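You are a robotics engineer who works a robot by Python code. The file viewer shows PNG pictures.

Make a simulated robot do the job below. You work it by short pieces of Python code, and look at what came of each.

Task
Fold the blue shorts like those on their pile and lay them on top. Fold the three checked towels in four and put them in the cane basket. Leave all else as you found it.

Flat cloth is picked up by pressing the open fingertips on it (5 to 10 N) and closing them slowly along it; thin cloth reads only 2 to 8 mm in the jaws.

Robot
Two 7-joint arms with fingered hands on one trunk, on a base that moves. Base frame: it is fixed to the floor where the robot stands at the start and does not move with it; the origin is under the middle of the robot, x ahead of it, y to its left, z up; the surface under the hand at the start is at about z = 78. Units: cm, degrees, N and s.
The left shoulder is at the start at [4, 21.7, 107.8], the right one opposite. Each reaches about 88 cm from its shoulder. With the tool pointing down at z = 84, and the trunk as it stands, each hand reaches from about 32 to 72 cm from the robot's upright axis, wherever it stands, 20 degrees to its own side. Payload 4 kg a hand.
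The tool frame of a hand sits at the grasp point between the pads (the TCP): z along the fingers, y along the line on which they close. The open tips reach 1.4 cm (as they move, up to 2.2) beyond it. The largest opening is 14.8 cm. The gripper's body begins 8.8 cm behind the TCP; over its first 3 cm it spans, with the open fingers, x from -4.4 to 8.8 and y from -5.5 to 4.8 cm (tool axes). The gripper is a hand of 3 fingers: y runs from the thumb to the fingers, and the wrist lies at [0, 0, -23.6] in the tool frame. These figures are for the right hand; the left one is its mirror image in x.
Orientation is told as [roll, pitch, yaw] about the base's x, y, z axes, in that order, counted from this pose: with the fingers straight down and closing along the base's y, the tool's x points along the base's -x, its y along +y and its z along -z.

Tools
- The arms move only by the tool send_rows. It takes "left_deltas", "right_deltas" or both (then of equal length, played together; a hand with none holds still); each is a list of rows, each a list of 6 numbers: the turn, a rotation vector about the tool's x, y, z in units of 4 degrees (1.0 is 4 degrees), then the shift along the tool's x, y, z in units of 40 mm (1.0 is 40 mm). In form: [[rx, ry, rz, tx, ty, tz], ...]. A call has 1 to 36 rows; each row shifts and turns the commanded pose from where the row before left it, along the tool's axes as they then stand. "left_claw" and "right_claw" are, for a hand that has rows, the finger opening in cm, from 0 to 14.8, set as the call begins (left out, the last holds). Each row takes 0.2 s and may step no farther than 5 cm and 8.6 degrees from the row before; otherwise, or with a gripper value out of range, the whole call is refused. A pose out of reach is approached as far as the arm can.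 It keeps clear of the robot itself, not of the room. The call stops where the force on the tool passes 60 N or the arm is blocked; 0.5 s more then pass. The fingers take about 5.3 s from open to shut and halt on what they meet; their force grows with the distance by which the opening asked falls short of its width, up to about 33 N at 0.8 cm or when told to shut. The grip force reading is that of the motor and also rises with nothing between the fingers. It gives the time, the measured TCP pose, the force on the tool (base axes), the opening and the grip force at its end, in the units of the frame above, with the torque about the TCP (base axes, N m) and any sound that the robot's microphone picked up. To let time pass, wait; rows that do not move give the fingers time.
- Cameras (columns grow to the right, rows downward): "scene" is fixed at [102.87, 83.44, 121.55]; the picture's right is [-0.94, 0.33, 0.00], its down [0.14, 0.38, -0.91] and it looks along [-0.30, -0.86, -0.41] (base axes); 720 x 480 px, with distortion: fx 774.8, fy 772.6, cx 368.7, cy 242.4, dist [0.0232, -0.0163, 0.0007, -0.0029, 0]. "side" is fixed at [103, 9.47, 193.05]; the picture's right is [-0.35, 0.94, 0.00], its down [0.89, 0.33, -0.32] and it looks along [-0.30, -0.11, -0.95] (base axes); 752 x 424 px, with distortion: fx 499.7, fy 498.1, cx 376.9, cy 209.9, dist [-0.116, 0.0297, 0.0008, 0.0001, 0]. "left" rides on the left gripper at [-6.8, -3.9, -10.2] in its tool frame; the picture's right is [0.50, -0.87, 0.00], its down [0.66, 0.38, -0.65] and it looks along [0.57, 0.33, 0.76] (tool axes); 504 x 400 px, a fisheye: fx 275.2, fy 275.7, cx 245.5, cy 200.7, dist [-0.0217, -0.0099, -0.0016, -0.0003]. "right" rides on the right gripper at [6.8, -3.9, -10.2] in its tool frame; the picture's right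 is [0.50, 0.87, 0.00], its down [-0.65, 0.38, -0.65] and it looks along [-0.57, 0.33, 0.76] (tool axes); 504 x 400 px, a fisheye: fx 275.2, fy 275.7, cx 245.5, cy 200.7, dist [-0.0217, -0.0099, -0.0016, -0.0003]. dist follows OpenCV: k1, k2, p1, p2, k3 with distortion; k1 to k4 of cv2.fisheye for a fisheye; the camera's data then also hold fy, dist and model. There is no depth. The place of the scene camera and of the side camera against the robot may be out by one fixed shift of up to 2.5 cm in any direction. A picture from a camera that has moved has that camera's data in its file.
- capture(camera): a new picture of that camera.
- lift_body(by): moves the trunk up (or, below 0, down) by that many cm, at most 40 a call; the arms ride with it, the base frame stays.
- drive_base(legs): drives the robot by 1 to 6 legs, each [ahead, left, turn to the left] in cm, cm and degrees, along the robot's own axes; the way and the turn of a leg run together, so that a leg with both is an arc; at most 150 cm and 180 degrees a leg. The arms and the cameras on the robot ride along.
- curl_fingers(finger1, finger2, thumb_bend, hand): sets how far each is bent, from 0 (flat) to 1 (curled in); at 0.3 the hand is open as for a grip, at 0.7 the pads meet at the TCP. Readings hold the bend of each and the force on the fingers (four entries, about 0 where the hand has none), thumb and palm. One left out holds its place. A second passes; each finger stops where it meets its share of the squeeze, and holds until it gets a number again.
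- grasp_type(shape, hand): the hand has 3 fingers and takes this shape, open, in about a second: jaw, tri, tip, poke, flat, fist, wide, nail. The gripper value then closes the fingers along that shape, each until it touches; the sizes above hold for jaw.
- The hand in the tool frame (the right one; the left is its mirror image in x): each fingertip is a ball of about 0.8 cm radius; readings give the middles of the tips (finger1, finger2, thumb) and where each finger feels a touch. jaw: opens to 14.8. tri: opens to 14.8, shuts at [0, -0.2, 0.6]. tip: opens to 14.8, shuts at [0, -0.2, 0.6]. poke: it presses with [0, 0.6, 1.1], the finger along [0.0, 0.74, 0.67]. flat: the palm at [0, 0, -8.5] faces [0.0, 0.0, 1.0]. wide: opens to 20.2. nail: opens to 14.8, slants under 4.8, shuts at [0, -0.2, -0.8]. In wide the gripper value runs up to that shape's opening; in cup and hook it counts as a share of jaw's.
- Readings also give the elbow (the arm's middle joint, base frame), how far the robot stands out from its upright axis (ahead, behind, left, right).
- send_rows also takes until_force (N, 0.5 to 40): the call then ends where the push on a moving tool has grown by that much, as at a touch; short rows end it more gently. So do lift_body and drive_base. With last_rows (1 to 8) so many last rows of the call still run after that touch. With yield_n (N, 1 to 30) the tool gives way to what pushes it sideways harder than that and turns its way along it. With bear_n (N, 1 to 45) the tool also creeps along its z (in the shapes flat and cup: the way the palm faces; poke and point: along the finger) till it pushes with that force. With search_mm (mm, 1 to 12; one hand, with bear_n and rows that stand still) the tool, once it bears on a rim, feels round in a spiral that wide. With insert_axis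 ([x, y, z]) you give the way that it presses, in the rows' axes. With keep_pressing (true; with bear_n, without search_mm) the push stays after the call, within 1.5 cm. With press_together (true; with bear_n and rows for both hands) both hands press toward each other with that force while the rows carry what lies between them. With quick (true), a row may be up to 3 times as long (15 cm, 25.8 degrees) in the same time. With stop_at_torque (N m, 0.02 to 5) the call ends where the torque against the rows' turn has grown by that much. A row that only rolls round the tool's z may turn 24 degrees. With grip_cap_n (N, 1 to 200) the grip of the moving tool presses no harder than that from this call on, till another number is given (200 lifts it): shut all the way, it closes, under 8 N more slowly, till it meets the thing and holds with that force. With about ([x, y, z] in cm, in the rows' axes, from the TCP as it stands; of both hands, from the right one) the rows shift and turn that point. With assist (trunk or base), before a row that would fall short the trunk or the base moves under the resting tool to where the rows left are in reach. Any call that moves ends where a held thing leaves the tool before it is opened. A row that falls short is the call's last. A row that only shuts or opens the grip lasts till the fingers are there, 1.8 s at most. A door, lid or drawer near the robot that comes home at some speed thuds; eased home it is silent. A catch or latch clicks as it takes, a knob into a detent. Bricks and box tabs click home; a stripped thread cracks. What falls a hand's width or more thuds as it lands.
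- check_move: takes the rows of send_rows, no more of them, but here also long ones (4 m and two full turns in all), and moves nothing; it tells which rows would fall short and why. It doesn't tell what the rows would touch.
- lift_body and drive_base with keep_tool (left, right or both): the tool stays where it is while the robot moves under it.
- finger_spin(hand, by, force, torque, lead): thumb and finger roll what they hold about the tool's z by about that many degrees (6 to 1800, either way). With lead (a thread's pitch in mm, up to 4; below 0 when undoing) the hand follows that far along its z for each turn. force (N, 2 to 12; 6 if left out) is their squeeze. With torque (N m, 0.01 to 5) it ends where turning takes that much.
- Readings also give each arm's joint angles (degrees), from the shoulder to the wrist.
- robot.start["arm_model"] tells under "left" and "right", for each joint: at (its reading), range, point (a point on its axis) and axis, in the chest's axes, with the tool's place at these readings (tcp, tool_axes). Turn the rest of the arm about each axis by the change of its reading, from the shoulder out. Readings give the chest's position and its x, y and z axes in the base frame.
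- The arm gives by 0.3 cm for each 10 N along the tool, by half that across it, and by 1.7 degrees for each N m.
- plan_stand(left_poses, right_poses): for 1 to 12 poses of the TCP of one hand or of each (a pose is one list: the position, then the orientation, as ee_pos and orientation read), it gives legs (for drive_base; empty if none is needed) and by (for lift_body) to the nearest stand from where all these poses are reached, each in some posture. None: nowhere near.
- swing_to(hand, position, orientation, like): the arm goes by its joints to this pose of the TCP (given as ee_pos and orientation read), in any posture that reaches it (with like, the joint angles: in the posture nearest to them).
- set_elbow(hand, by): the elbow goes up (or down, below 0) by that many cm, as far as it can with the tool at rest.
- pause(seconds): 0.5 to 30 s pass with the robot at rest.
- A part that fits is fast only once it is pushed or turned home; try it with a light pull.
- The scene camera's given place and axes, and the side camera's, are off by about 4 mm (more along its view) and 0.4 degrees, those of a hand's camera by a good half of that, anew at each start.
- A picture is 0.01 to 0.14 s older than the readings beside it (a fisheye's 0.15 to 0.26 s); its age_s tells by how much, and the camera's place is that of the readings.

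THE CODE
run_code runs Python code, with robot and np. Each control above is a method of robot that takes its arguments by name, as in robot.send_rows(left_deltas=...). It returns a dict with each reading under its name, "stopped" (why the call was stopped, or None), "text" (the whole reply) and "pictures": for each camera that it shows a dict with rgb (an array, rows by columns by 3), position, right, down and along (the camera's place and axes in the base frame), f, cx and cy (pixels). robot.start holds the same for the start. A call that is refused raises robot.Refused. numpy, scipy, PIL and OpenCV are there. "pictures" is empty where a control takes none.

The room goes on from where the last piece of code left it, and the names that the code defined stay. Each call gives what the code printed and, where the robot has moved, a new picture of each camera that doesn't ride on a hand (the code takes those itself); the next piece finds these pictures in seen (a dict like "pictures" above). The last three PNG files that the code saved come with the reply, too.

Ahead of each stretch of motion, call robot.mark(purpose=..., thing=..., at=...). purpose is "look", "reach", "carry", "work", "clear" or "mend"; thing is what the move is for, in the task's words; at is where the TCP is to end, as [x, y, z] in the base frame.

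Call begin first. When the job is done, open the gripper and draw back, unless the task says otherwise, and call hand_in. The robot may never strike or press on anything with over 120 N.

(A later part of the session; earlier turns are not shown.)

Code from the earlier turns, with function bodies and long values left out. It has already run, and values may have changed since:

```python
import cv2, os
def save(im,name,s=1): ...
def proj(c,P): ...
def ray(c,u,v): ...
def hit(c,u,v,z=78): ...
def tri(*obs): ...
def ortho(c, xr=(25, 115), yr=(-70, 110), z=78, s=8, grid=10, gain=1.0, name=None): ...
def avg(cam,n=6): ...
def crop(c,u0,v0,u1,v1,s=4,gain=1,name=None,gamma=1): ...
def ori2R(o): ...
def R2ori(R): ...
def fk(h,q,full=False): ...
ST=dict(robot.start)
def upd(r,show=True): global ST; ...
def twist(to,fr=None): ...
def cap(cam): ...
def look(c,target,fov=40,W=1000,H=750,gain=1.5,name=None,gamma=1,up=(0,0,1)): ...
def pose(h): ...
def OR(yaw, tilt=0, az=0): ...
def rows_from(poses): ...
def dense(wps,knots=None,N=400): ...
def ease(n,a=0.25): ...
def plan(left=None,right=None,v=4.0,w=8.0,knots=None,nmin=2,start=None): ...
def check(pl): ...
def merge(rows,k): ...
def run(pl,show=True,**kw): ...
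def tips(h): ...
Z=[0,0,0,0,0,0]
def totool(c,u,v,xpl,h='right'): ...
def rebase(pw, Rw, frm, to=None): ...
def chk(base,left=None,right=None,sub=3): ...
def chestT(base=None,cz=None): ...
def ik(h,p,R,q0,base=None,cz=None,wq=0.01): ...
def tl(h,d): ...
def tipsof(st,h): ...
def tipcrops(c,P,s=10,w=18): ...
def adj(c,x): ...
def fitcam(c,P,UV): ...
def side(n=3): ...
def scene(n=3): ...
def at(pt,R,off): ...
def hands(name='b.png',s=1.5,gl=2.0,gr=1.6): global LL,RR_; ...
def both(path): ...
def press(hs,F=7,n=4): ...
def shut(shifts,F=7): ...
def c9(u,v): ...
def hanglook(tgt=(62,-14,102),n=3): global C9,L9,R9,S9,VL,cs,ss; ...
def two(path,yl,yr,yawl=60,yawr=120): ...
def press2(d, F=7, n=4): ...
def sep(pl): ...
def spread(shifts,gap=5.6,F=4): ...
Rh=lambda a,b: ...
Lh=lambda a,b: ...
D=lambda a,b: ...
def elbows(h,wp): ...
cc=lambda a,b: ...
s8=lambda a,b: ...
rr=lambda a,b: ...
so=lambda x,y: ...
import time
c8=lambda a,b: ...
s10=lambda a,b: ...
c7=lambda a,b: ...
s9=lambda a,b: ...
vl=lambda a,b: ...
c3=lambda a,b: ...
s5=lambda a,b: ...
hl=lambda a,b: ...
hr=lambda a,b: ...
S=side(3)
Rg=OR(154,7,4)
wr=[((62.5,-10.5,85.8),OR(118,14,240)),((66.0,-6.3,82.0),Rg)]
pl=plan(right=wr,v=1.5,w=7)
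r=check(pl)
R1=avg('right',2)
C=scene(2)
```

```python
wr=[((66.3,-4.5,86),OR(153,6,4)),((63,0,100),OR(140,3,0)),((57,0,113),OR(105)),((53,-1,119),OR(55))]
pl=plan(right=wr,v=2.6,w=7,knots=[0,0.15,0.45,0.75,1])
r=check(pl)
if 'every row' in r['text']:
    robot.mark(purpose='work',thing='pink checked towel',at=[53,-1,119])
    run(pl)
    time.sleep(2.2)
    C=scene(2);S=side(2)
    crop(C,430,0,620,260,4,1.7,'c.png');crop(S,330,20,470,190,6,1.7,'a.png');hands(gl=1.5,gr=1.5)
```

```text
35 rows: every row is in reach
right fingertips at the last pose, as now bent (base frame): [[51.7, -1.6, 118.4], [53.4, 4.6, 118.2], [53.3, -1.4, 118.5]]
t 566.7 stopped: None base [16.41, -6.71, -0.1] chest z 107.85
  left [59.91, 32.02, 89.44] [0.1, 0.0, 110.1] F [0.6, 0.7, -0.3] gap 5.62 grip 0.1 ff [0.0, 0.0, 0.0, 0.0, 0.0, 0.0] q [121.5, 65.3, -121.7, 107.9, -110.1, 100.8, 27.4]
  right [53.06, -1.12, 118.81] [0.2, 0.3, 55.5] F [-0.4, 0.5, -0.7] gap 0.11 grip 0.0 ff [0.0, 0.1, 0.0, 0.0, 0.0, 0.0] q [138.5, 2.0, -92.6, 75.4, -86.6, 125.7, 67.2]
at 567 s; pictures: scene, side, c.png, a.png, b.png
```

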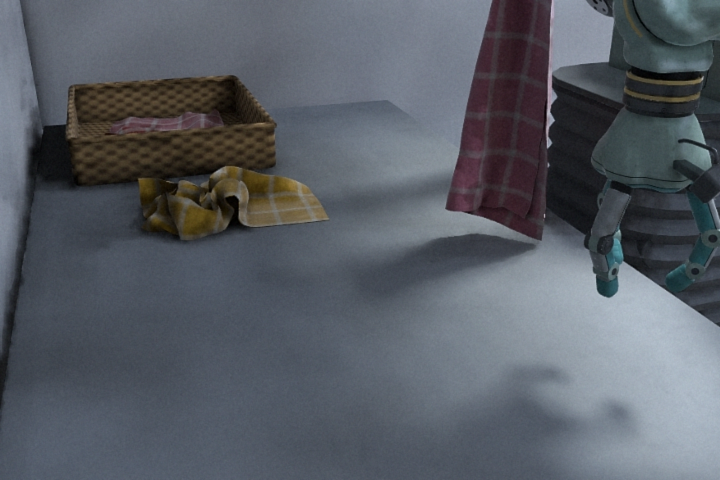

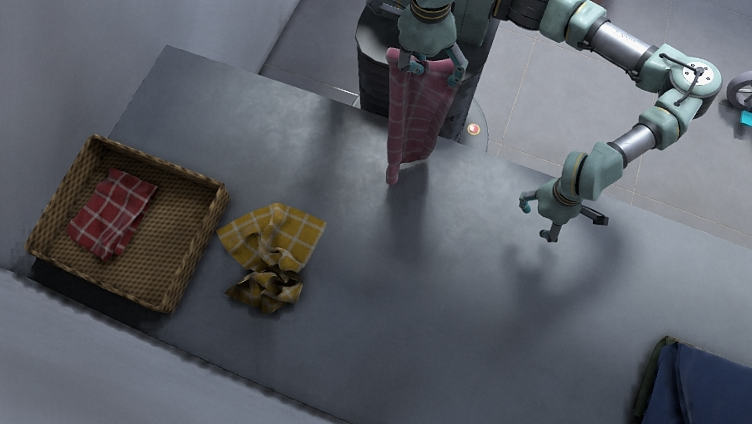

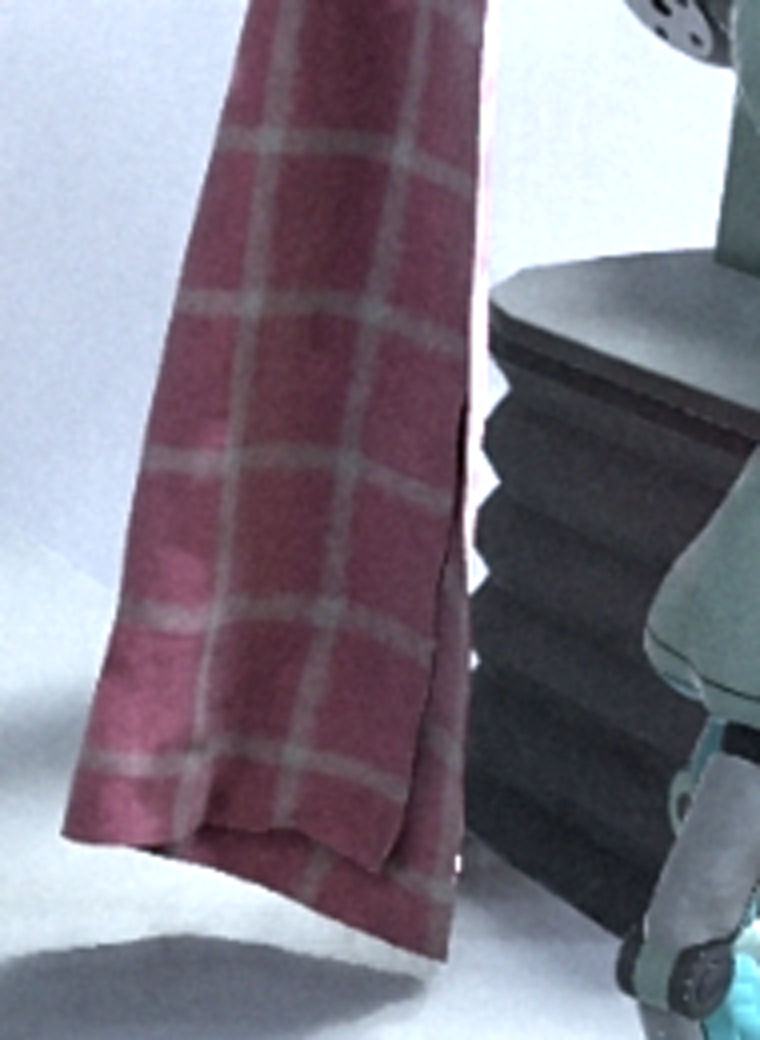

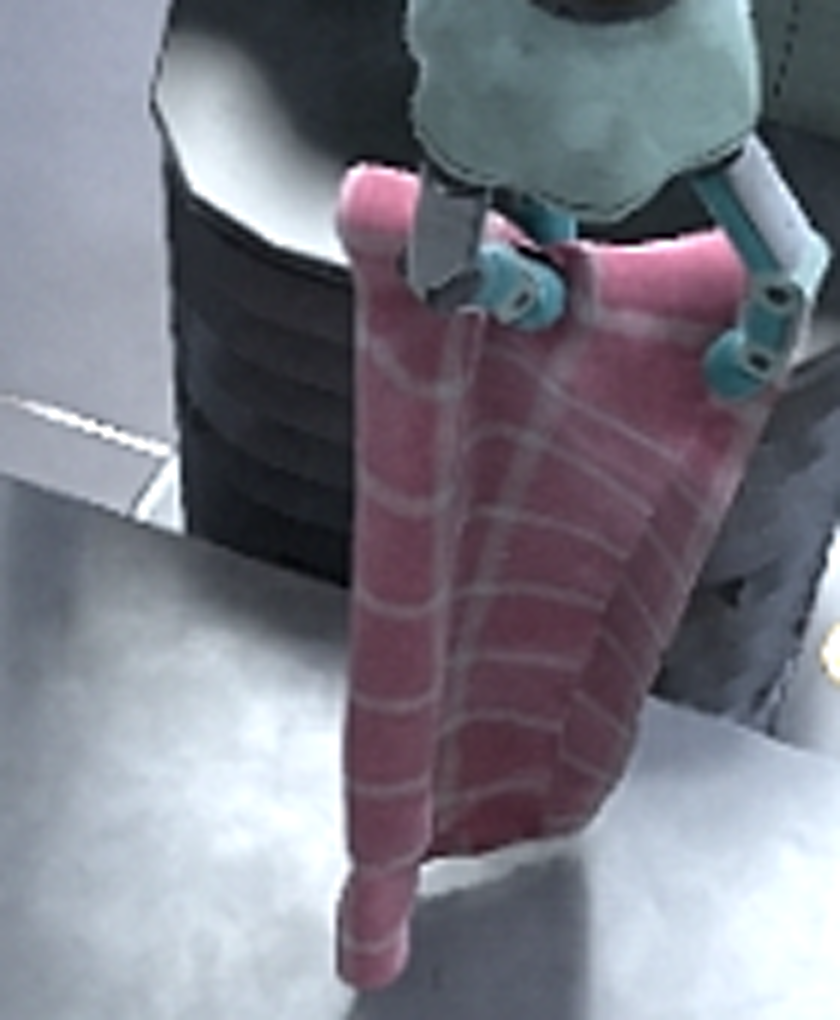

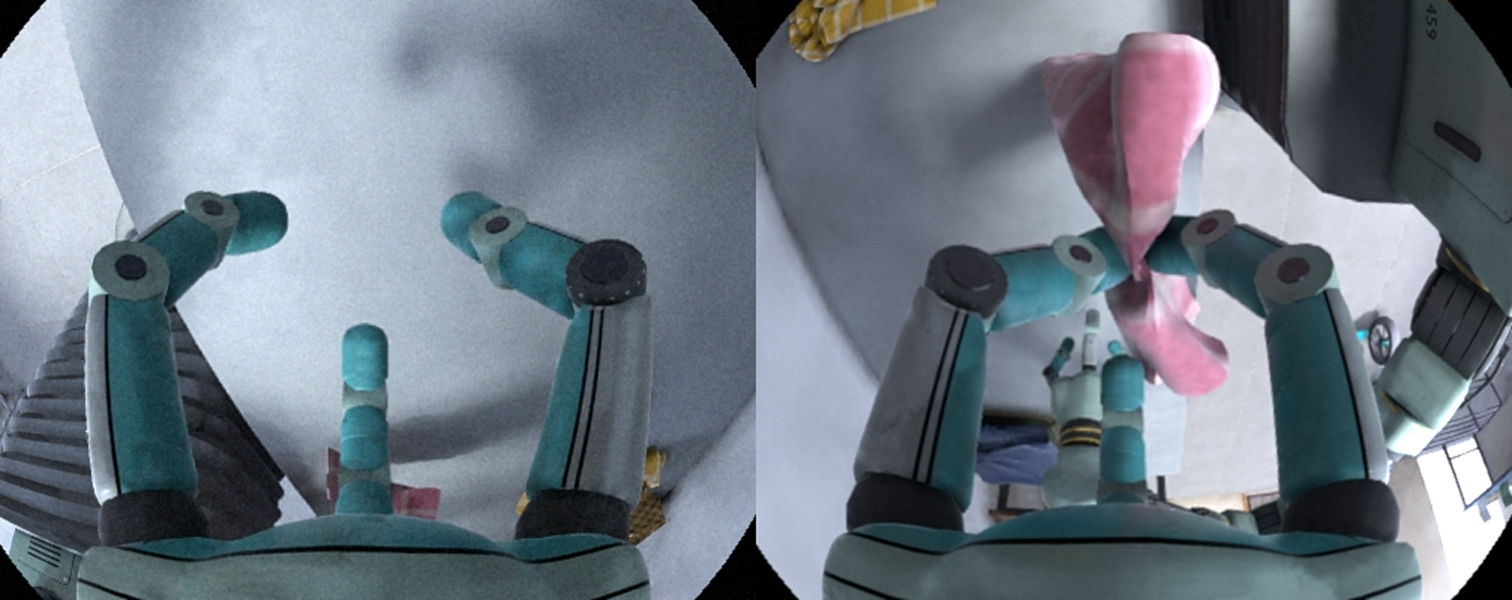

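```python
c4=lambda a,b:(C,430+(a+.5)/4-.5,(b+.5)/4-.5)
s6=lambda a,b:(S,330+(a+.5)/6-.5,20+(b+.5)/6-.5)
for n,a,b in[('fold corner',(63,835),(362,988)),('fold stripe',(88,760),(362,945)),('front stripe end',(405,797),(548,778)),('front cross2',(295,752),(440,800)),('back corner',(445,963),(583,828)),('front stripe end 2',(433,655),(560,728)),('front stripe end 3',(448,500),(580,665)),('fold stripe2',(120,613),(365,868)),('fold stripe3',(142,460),(365,790)),('fold stripe4',(178,300),(370,705))]:
    print(n,tri(c4(*a),s6(*b)))
```

```text
fold corner (array([62.1 , -2.74, 82.42]), [0.09702717110112413, 0.09702717110112206])
fold stripe (array([61.24, -3.07, 84.82]), [0.021697262138819742, 0.021697262138820207])
front stripe end (array([51.65,  1.27, 83.93]), [0.19114877599796767, 0.19114877599796493])
front cross2 (array([54.07, -2.31, 84.46]), [0.06579650629889182, 0.06579650629889242])
back corner (array([50.69,  3.01, 78.54]), [0.14005301211994173, 0.14005301211993557])
front stripe end 2 (array([51.52,  1.47, 88.76]), [0.07173852344755723, 0.07173852344754765])
front stripe end 3 (array([51.52,  1.69, 93.96]), [0.04471835470171128, 0.04471835470172263])
fold stripe2 (array([60.15, -3.48, 89.62]), [0.01821030093180633, 0.018210300931803376])
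fold stripe3 (array([59.37, -3.93, 94.53]), [0.0628274685736359, 0.06282746857363161])
fold stripe4 (array([58.4 , -4.17, 99.49]), [0.03826948189570899, 0.03826948189570491])
at 567 s; pictures: none, as the robot has not moved
```

```python
wr=[((52.5,-1,120),OR(25)),((52,-1,120),OR(-8))]
pl=plan(right=wr,v=1,w=4.5)
r=check(pl)
if 'every row' in r['text']:
    robot.mark(purpose='work',thing='pink checked towel',at=[52,-1,120])
    run(pl)
    time.sleep(2.2)
    C=scene(2);S=side(2)
    crop(C,430,0,620,260,4,1.7,'c.png');crop(S,330,20,470,190,6,1.7,'a.png');hands(gl=1.5,gr=1.5)
```

```text
18 rows: every row is in reach
right fingertips at the last pose, as now bent (base frame): [[51.0, -0.2, 119.5], [57.3, 1.2, 119.4], [51.9, -1.4, 119.7]]
t 571.1 stopped: None base [16.41, -6.71, -0.1] chest z 107.85
  left [59.9, 32.03, 89.44] [0.1, 0.0, 110.1] F [0.6, 0.7, -0.7] gap 5.62 grip 0.0 ff [0.0, 0.0, 0.1, 0.0, 0.1, 0.0] q [121.5, 65.3, -121.7, 107.9, -110.0, 100.8, 27.4]
  right [51.95, -0.96, 120.01] [0.0, 0.0, -8.3] F [-0.3, 0.3, -0.7] gap 0.11 grip 0.0 ff [0.0, 0.0, 0.0, 0.1, 0.0, 0.1] q [141.3, 1.9, -93.8, 75.1, -83.7, 125.2, 130.8]
at 571 s; pictures: scene, side, c.png, a.png, b.png
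```

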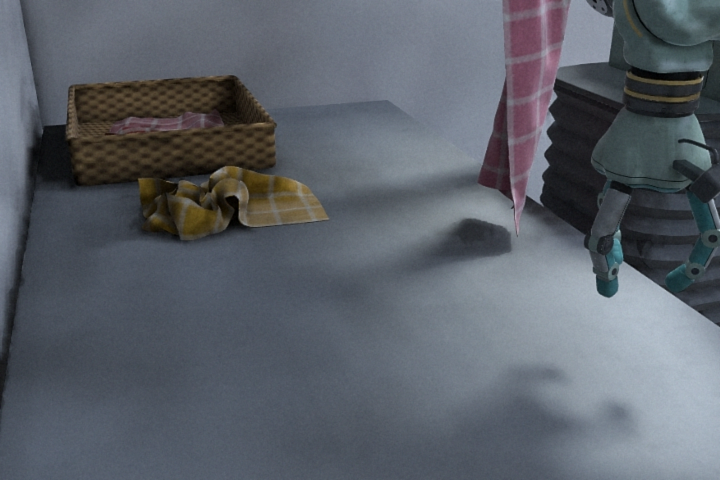

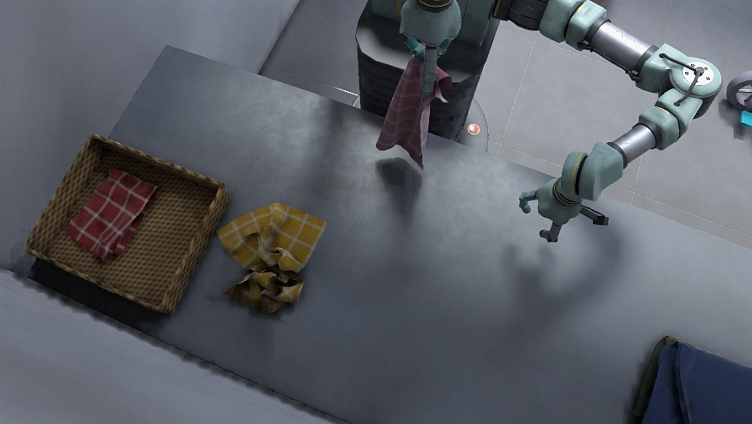

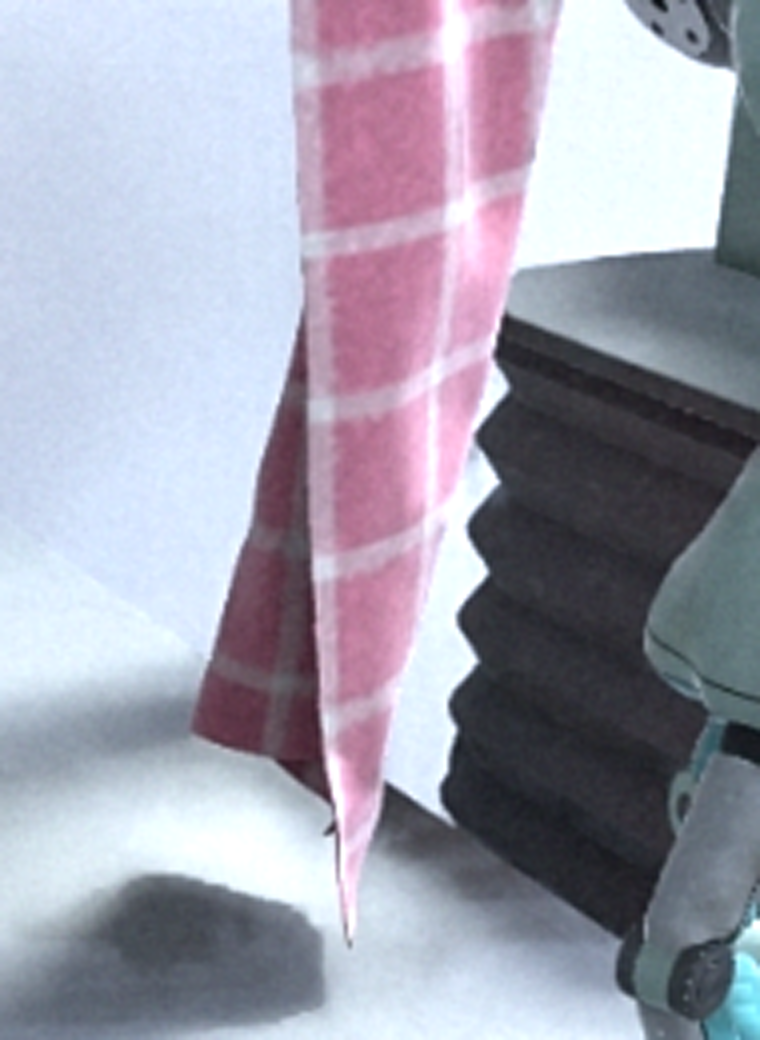

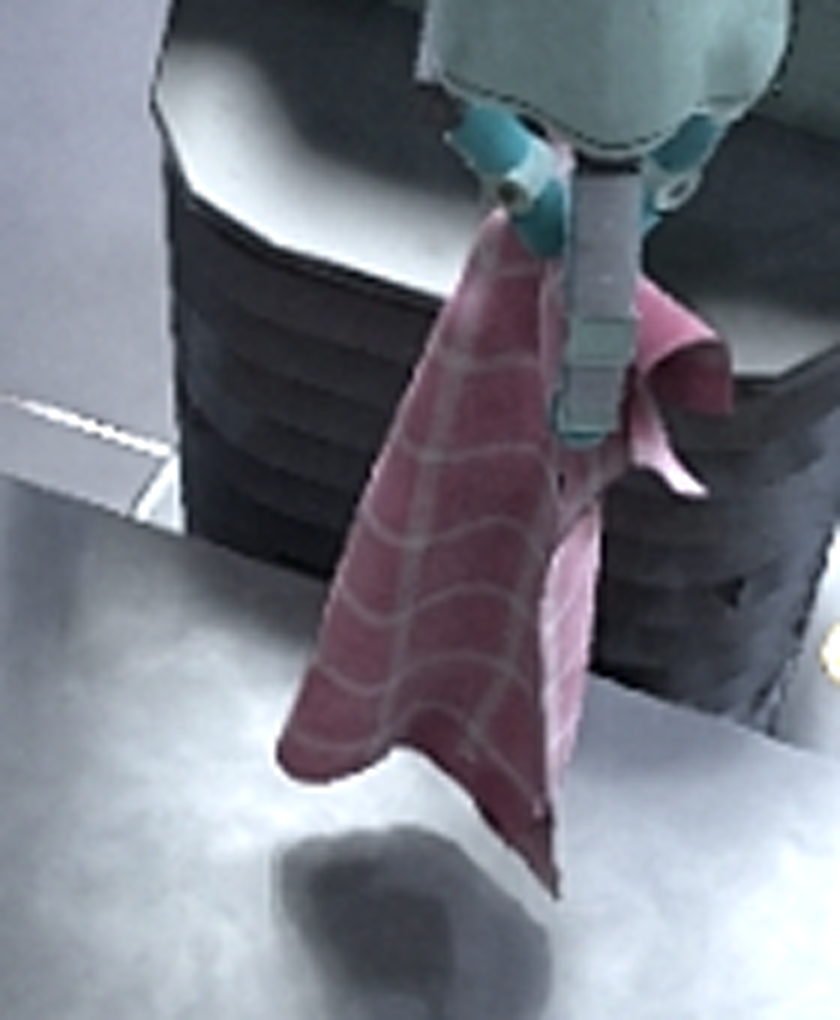

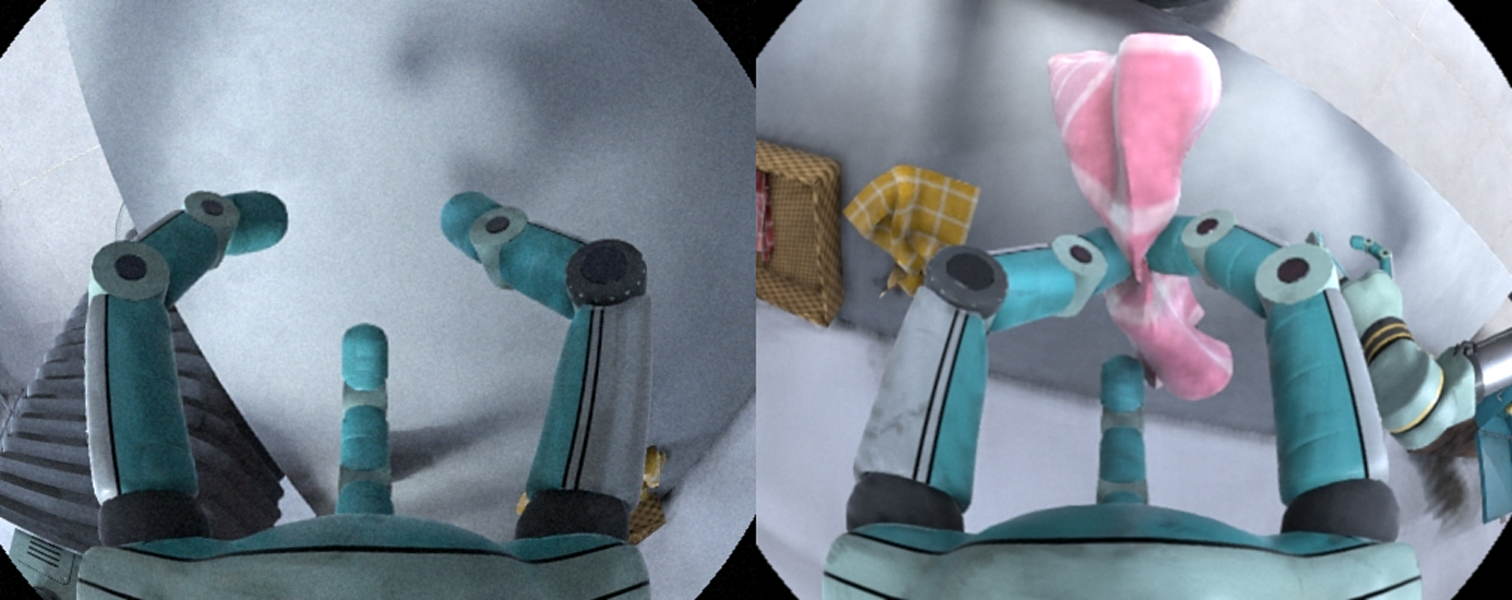

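```python
for n,a,b in[('fold corner',(192,735),(283,768)),('back corner',(350,945),(558,897)),('front corner',(328,830),(535,835)),('back edge 1',(325,712),(545,745)),('back edge 2',(312,572),(543,660)),('back edge 3',(305,410),(545,590))]:
    print(n,tri(c4(*a),s6(*b)))
```

```text
fold corner (array([54.33, -8.92, 82.89]), [0.0323069895749084, 0.03230698957490533])
back corner (array([54.49,  3.12, 79.77]), [0.0715707956234656, 0.07157079562346931])
front corner (array([54.22,  1.45, 83.27]), [0.48966121104235955, 0.4896612110423371])
back edge 1 (array([53.21,  0.58, 87.28]), [1.39446993099385, 1.3944699309938298])
back edge 2 (array([52.84, -0.46, 91.93]), [2.026803110955178, 2.0268031109551634])
back edge 3 (array([53.12, -0.88, 97.23]), [2.2066526175729577, 2.2066526175729586])
at 571 s; pictures: none, as the robot has not moved
```

```python
path=[(54.5,117.6,-8,0),(58,115,-5,0),(62.8,112.3,3,2),(68.5,107,20,6),(74.3,100.5,42,11),(79.8,93.7,58,15)]
wr=[((x,-2.0,z),OR(y,t,200)) for x,z,y,t in path]
pl=plan(right=wr,v=1.7,w=5)
r=check(pl)
if 'every row' in r['text']:
    robot.mark(purpose='work',thing='pink checked towel',at=[79.8,-2,93.7])
    run(pl)
    C=scene(2);S=side(3)
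    ortho(S,(46,90),(-20,20),z=78.3,s=20,grid=5,gain=1.5,name='a.png');hands(gl=1.4,gr=1.4)
    crop(C,280,90,560,310,4,1.5,'c.png')
```

```text
33 rows: every row is in reach
right fingertips at the last pose, as now bent (base frame): [[78.8, -2.3, 93.0], [80.2, 3.9, 93.8], [80.3, -2.1, 93.6]]
t 578.1 stopped: None base [16.41, -6.71, -0.1] chest z 107.85
  left [59.91, 32.03, 89.43] [0.1, 0.0, 110.2] F [0.7, 0.6, -0.7] gap 5.62 grip 0.0 ff [0.1, 0.0, 0.1, 0.0, 0.0, 0.0] q [121.6, 65.5, -121.7, 108.1, -110.1, 100.9, 27.4]
  right [79.92, -1.9, 93.81] [-9.5, -11.8, 58.9] F [-0.5, 0.9, 0.2] gap 0.09 grip 0.0 ff [0.0, 0.0, 0.1, 0.0, 0.0, 0.0] q [107.1, -0.8, -106.7, 57.6, -101.1, 86.9, 63.4]
at 578 s; pictures: scene, side, a.png, b.png, c.png
```

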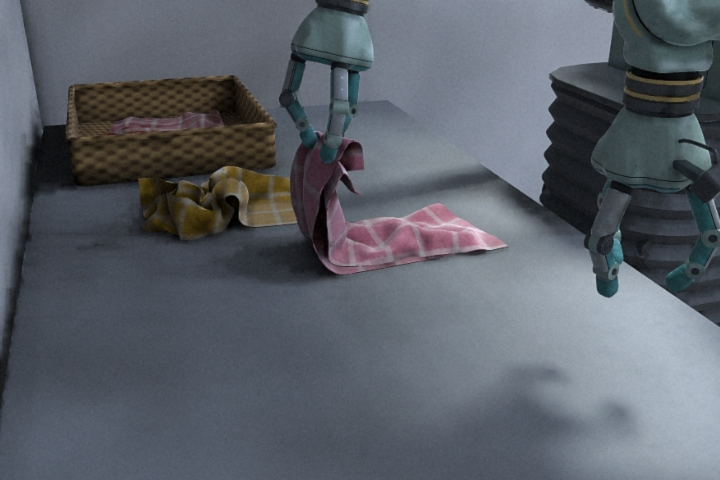

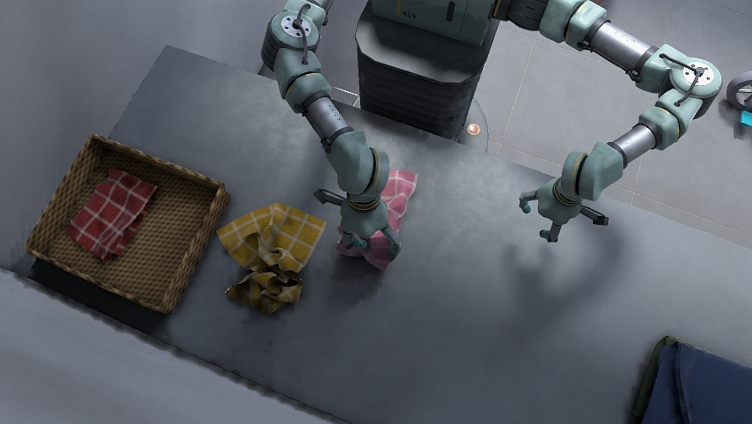

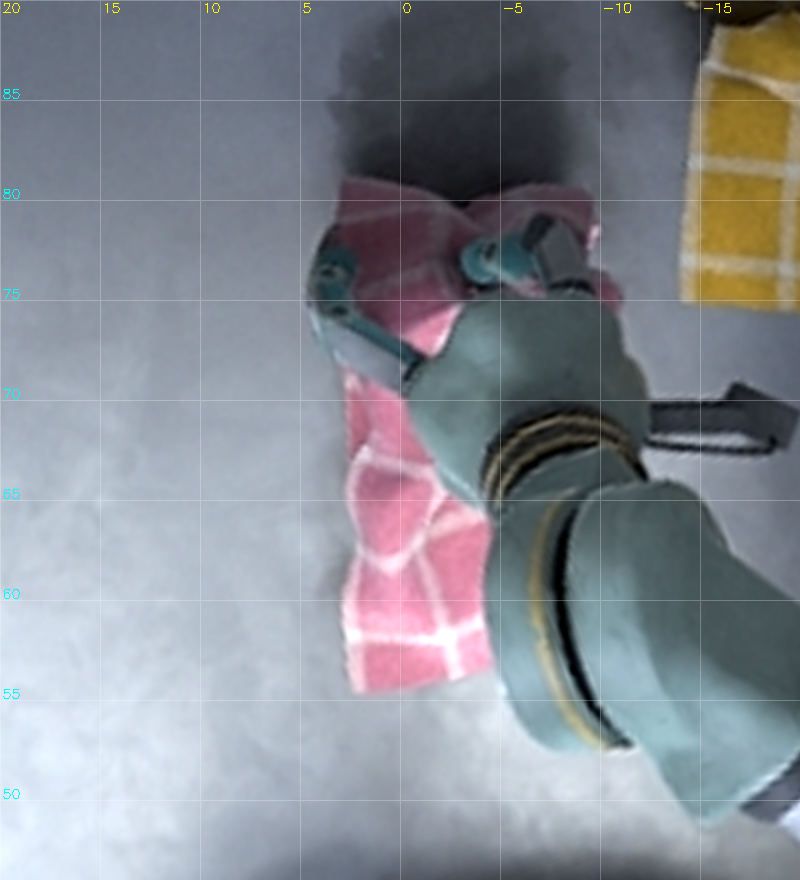

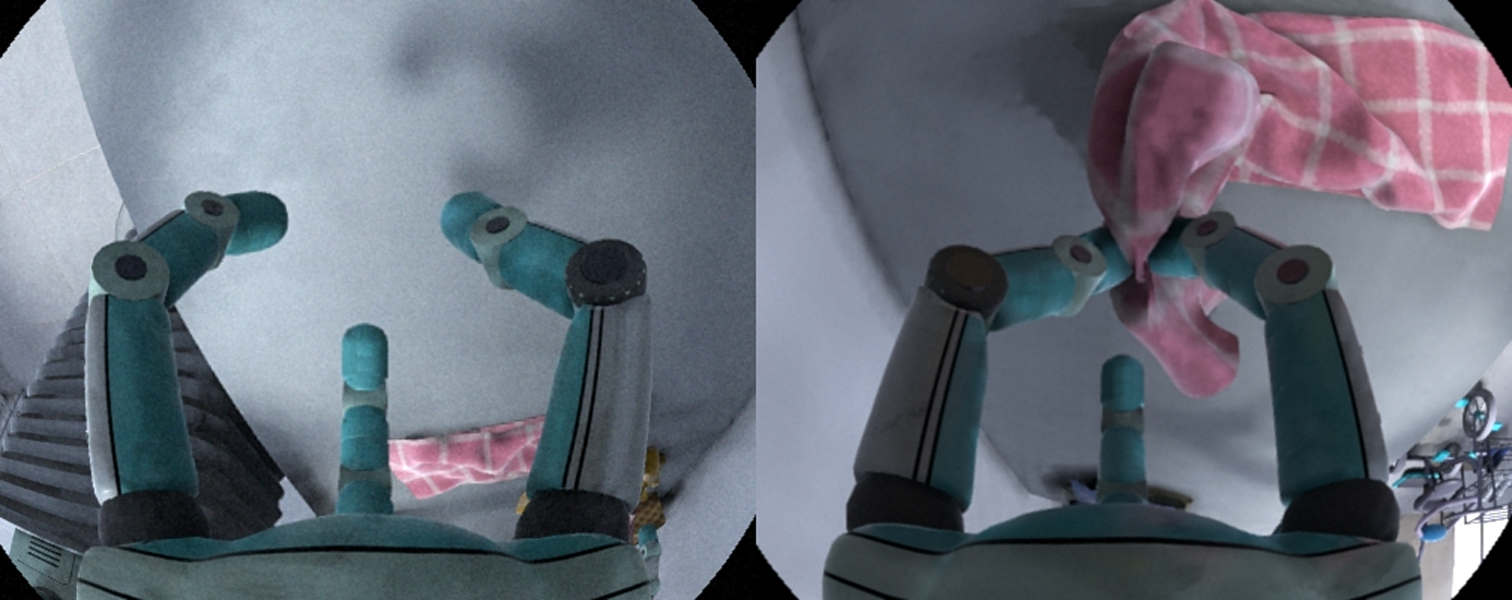

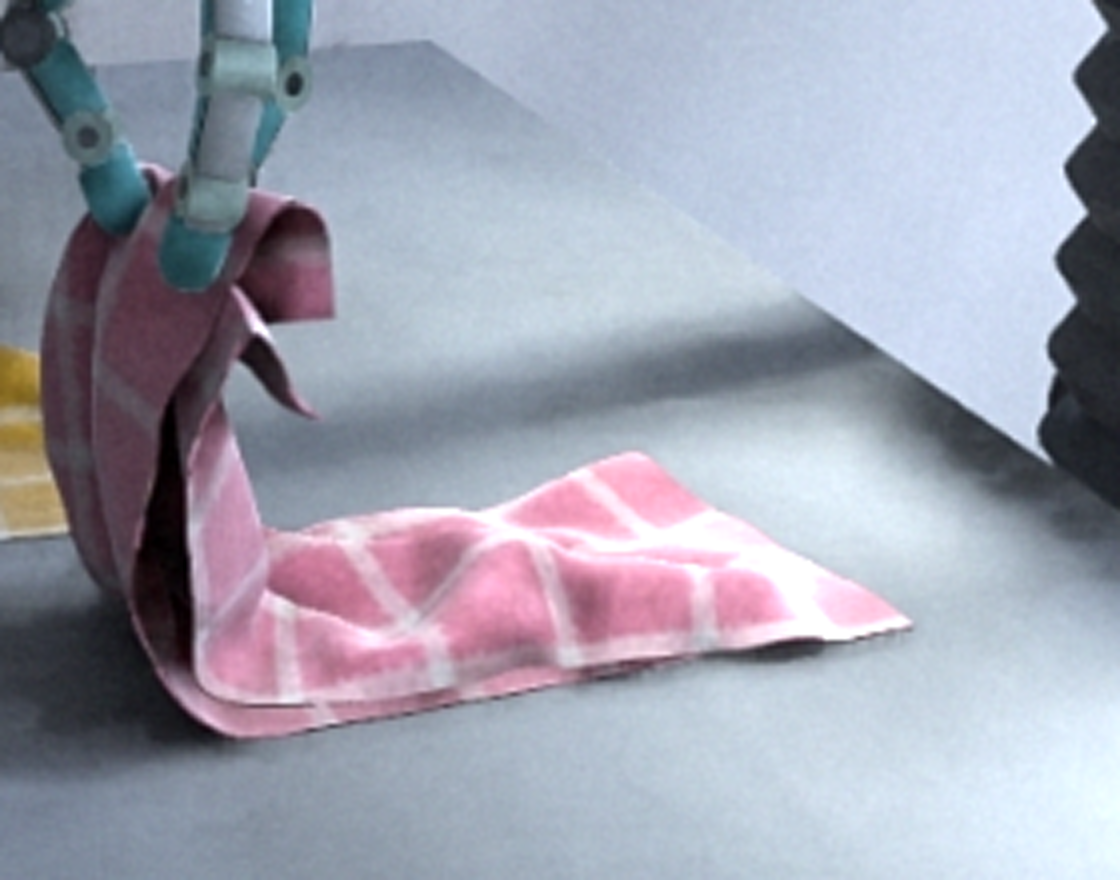

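```python
R1=avg('right',3);L1=avg('left',3)
ortho(R1,(50,84),(-16,10),z=78.6,s=28,grid=2,gain=1.4,name='a.png')
look(L1,(66,-3,79),50,W=1000,H=500,gain=1.4,name='b.png')
cq=lambda a,b:(C,280+(a+.5)/4-.5,90+(b+.5)/4-.5)
hr=lambda a,b:(RR_,(a-756+.5)/1.5-.5,(b+.5)/1.5-.5)
print(tri(cq(912,625),hr(1490,229)))
print('ripple',tri(cq(520,540),hr(1392,160)))
print('fold corner',hit(*cq(635,455),78.8),hit(*cq(635,455),79.8))
```

```text
(array([55.32,  2.17, 78.  ]), [0.03522555189230058, 0.03522555189230217])
ripple (array([67.5 , -2.09, 81.09]), [0.03424341588613239, 0.03424341588610303])
fold corner [ 58.36 -13.16  78.8 ] [ 59.46 -10.81  79.8 ]
at 578 s; pictures: a.png, b.png
```

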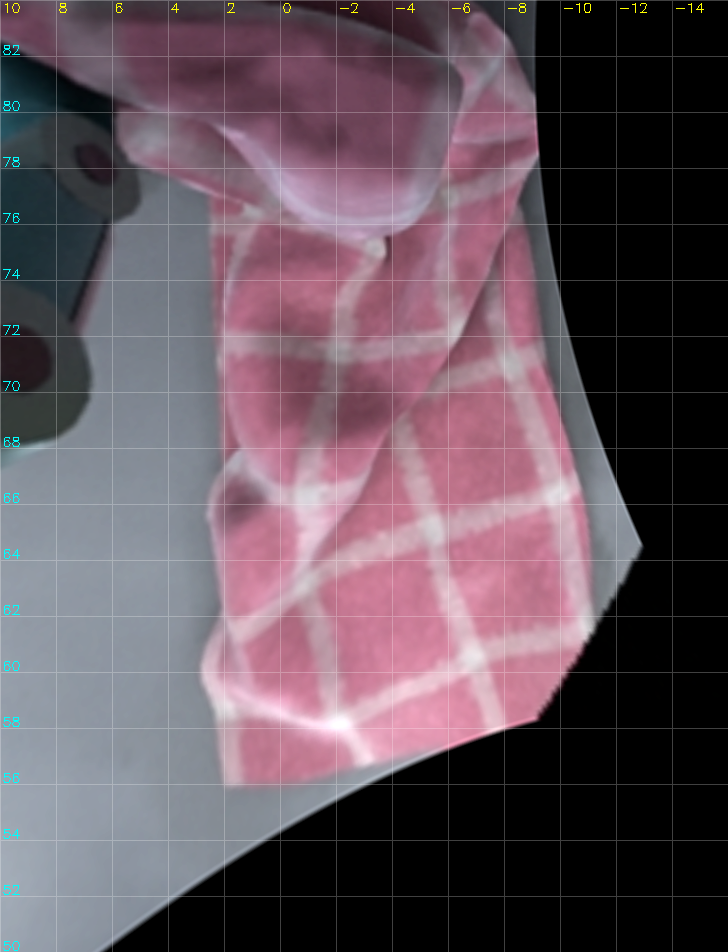

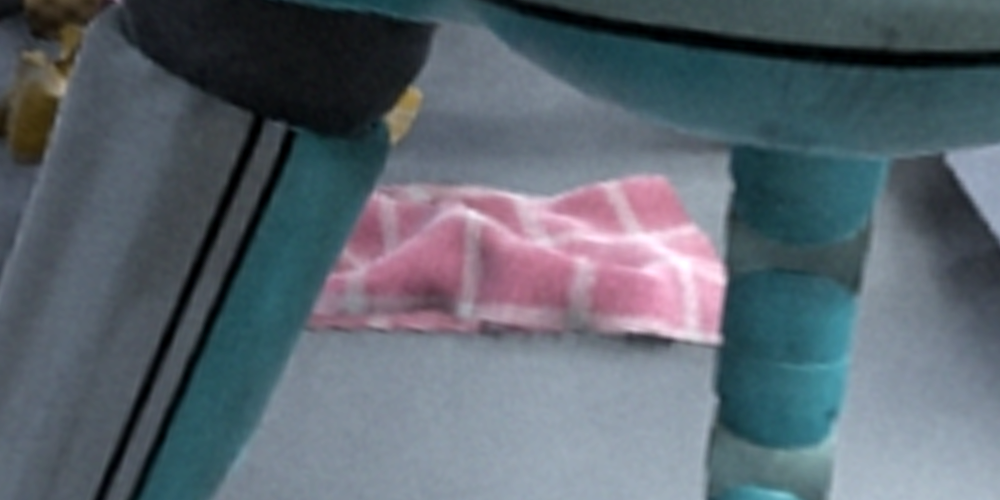

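```python
wr=[((84,1.2,91.8),OR(66,25,203)),((88.3,4.2,89),OR(73,36,205)),((91.3,6,87),OR(76,45,206))]
pl=plan(right=wr,v=1.4,w=4)
r=check(pl)
if 'every row' in r['text']:
    robot.mark(purpose='work',thing='pink checked towel',at=[91.3,6,87])
    run(pl)
    C=scene(2);S=side(3)
    ortho(S,(50,98),(-20,20),z=78.3,s=20,grid=5,gain=1.5,name='a.png');hands(gl=1.4,gr=1.4)
    crop(C,220,110,540,330,4,1.5,'c.png')
```

```text
15 rows: every row is in reach
right fingertips at the last pose, as now bent (base frame): [[90.9, 5.5, 85.8], [89.8, 11.6, 87.3], [91.8, 6.0, 87.0]]
t 582.4 stopped: None base [16.41, -6.71, -0.1] chest z 107.85
  left [59.9, 32.03, 89.44] [0.1, 0.0, 110.2] F [0.3, 0.7, -0.5] gap 5.62 grip 0.1 ff [0.0, 0.0, 0.0, 0.1, 0.0, 0.0] q [121.7, 65.5, -121.7, 108.2, -110.1, 100.9, 27.5]
  right [91.31, 6.0, 87.02] [-37.6, -27.0, 85.6] F [0.4, 1.4, 1.2] gap 0.09 grip 0.1 ff [0.0, 0.1, 0.1, 0.0, 0.0, 0.1] q [91.2, -7.8, -104.8, 43.8, -117.3, 47.7, 65.8]
at 582 s; pictures: scene, side, a.png, b.png, c.png
```

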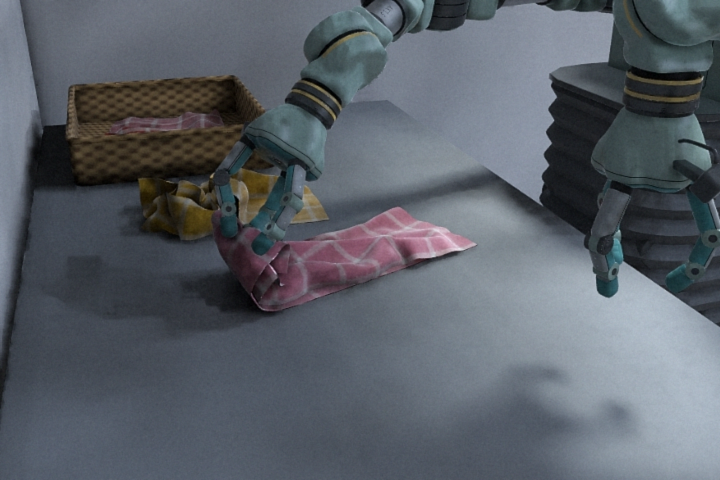

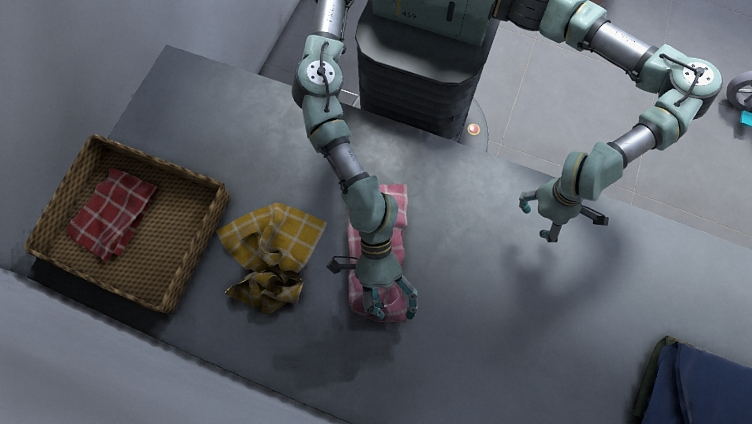

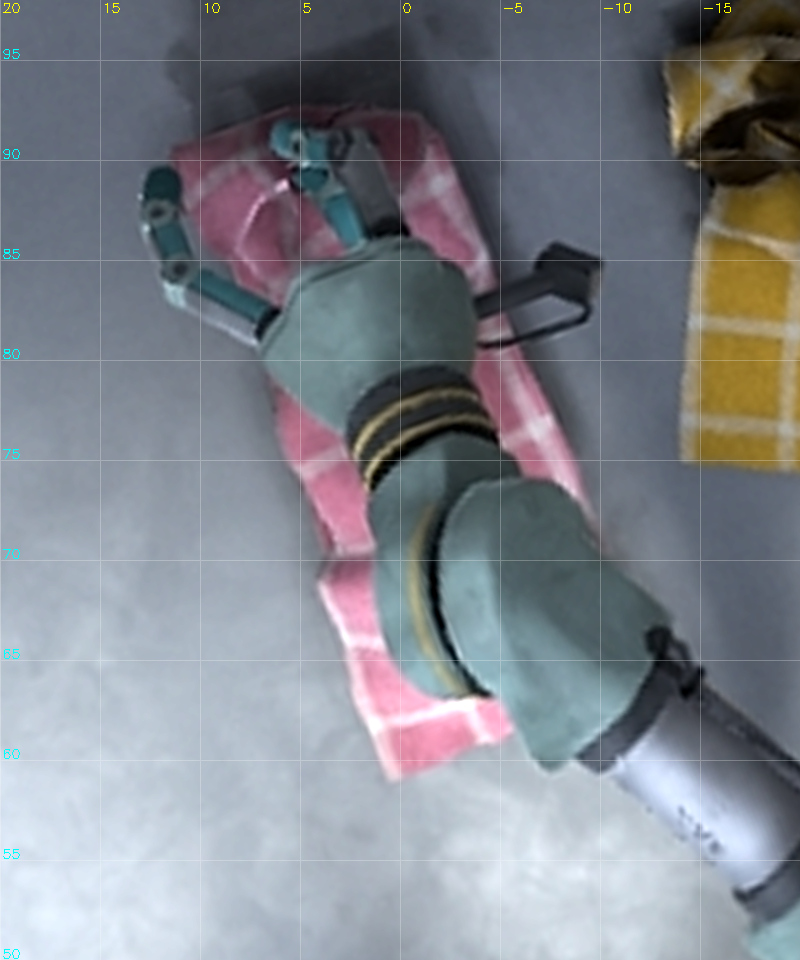

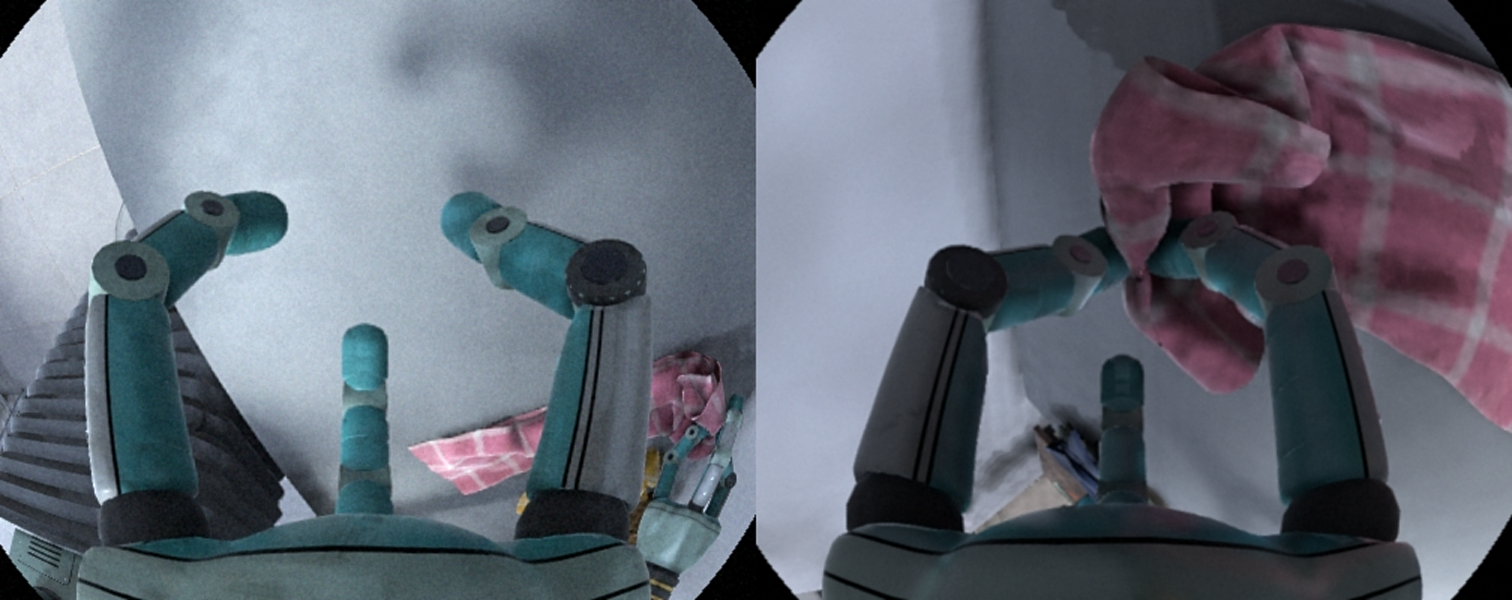

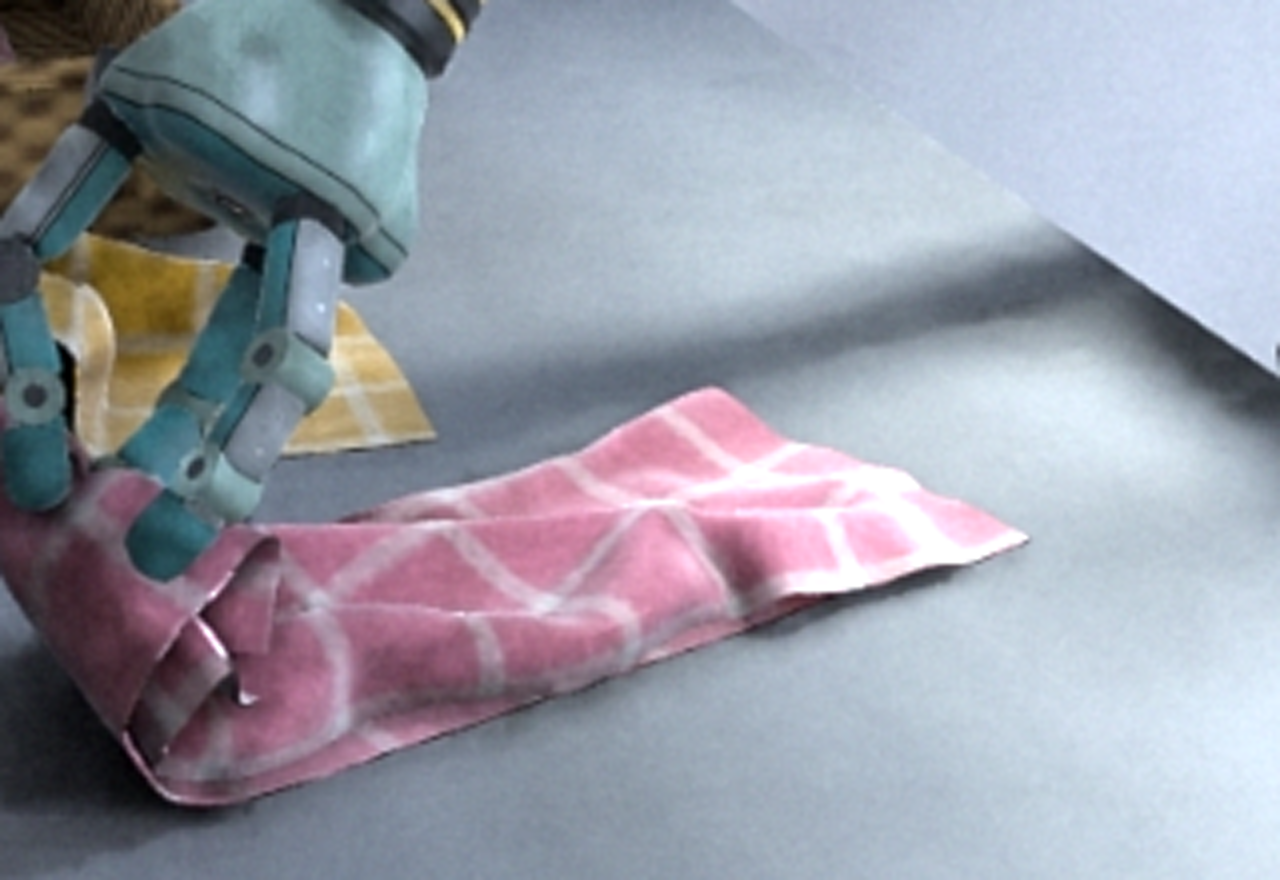

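```python
cq=lambda a,b:(C,220+(a+.5)/4-.5,110+(b+.5)/4-.5)
hl=lambda a,b:(LL,(a+.5)/1.5-.5,(b+.5)/1.5-.5)
A=tri(cq(1028,538),hl(408,448));B=tri(cq(708,388),hl(464,494));print(A,B)
Bc=hit(*cq(708,388),79.8);print(Bc)
E0=np.array([61.4,-5.5]);ax=np.array([np.cos(np.radians(20)),np.sin(np.radians(20))])
P=lambda u,z:(*(E0+u*ax),z)
wr=[(P(27,90.5),OR(78,31,203)),(P(21.5,92.3),OR(80,15,200)),(P(16,89.6),OR(80,3,200)),(P(11.3,86.3),OR(80,6,20)),(P(8.6,84),OR(80,10,20))]
pl=plan(right=wr,v=1.6,w=5)
r=check(pl)
if 'every row' in r['text']:
    robot.mark(purpose='work',thing='pink checked towel',at=[float(x) for x in P(8.6,84)])
    run(pl)
    C=scene(2);S=side(3)
    ortho(S,(50,98),(-20,20),z=78.8,s=20,grid=5,gain=1.5,name='a.png');hands(gl=1.4,gr=1.4)
    crop(C,270,130,510,310,5,1.4,'c.png')
```

```text
(array([58.51, -0.38, 77.68]), [0.008776127832722368, 0.008776127832720642]) (array([ 64.79, -13.55,  78.91]), [0.05988421569598875, 0.05988421569596813])
[ 65.57 -11.61  79.8 ]
26 rows: every row is in reach
right fingertips at the last pose, as now bent (base frame): [[68.4, -3.4, 83.7], [67.4, 2.9, 83.4], [69.8, -2.6, 83.6]]
t 588.7 stopped: None base [16.41, -6.71, -0.1] chest z 107.85
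  left [59.9, 32.03, 89.44] [0.1, 0.0, 110.2] F [0.1, 0.7, -1.0] gap 5.62 grip 0.0 ff [0.1, 0.1, 0.0, 0.0, 0.0, 0.0] q [121.6, 65.4, -121.7, 108.1, -110.1, 100.9, 27.4]
  right [69.44, -2.5, 83.98] [8.6, 4.7, 80.2] F [-0.8, 0.7, -0.8] gap 0.07 grip 0.0 ff [0.0, 0.1, 0.0, 0.1, 0.0, 0.0] q [99.8, -4.3, -111.7, 58.5, -94.7, 101.1, 36.4]
at 589 s; pictures: scene, side, a.png, b.png, c.png
```

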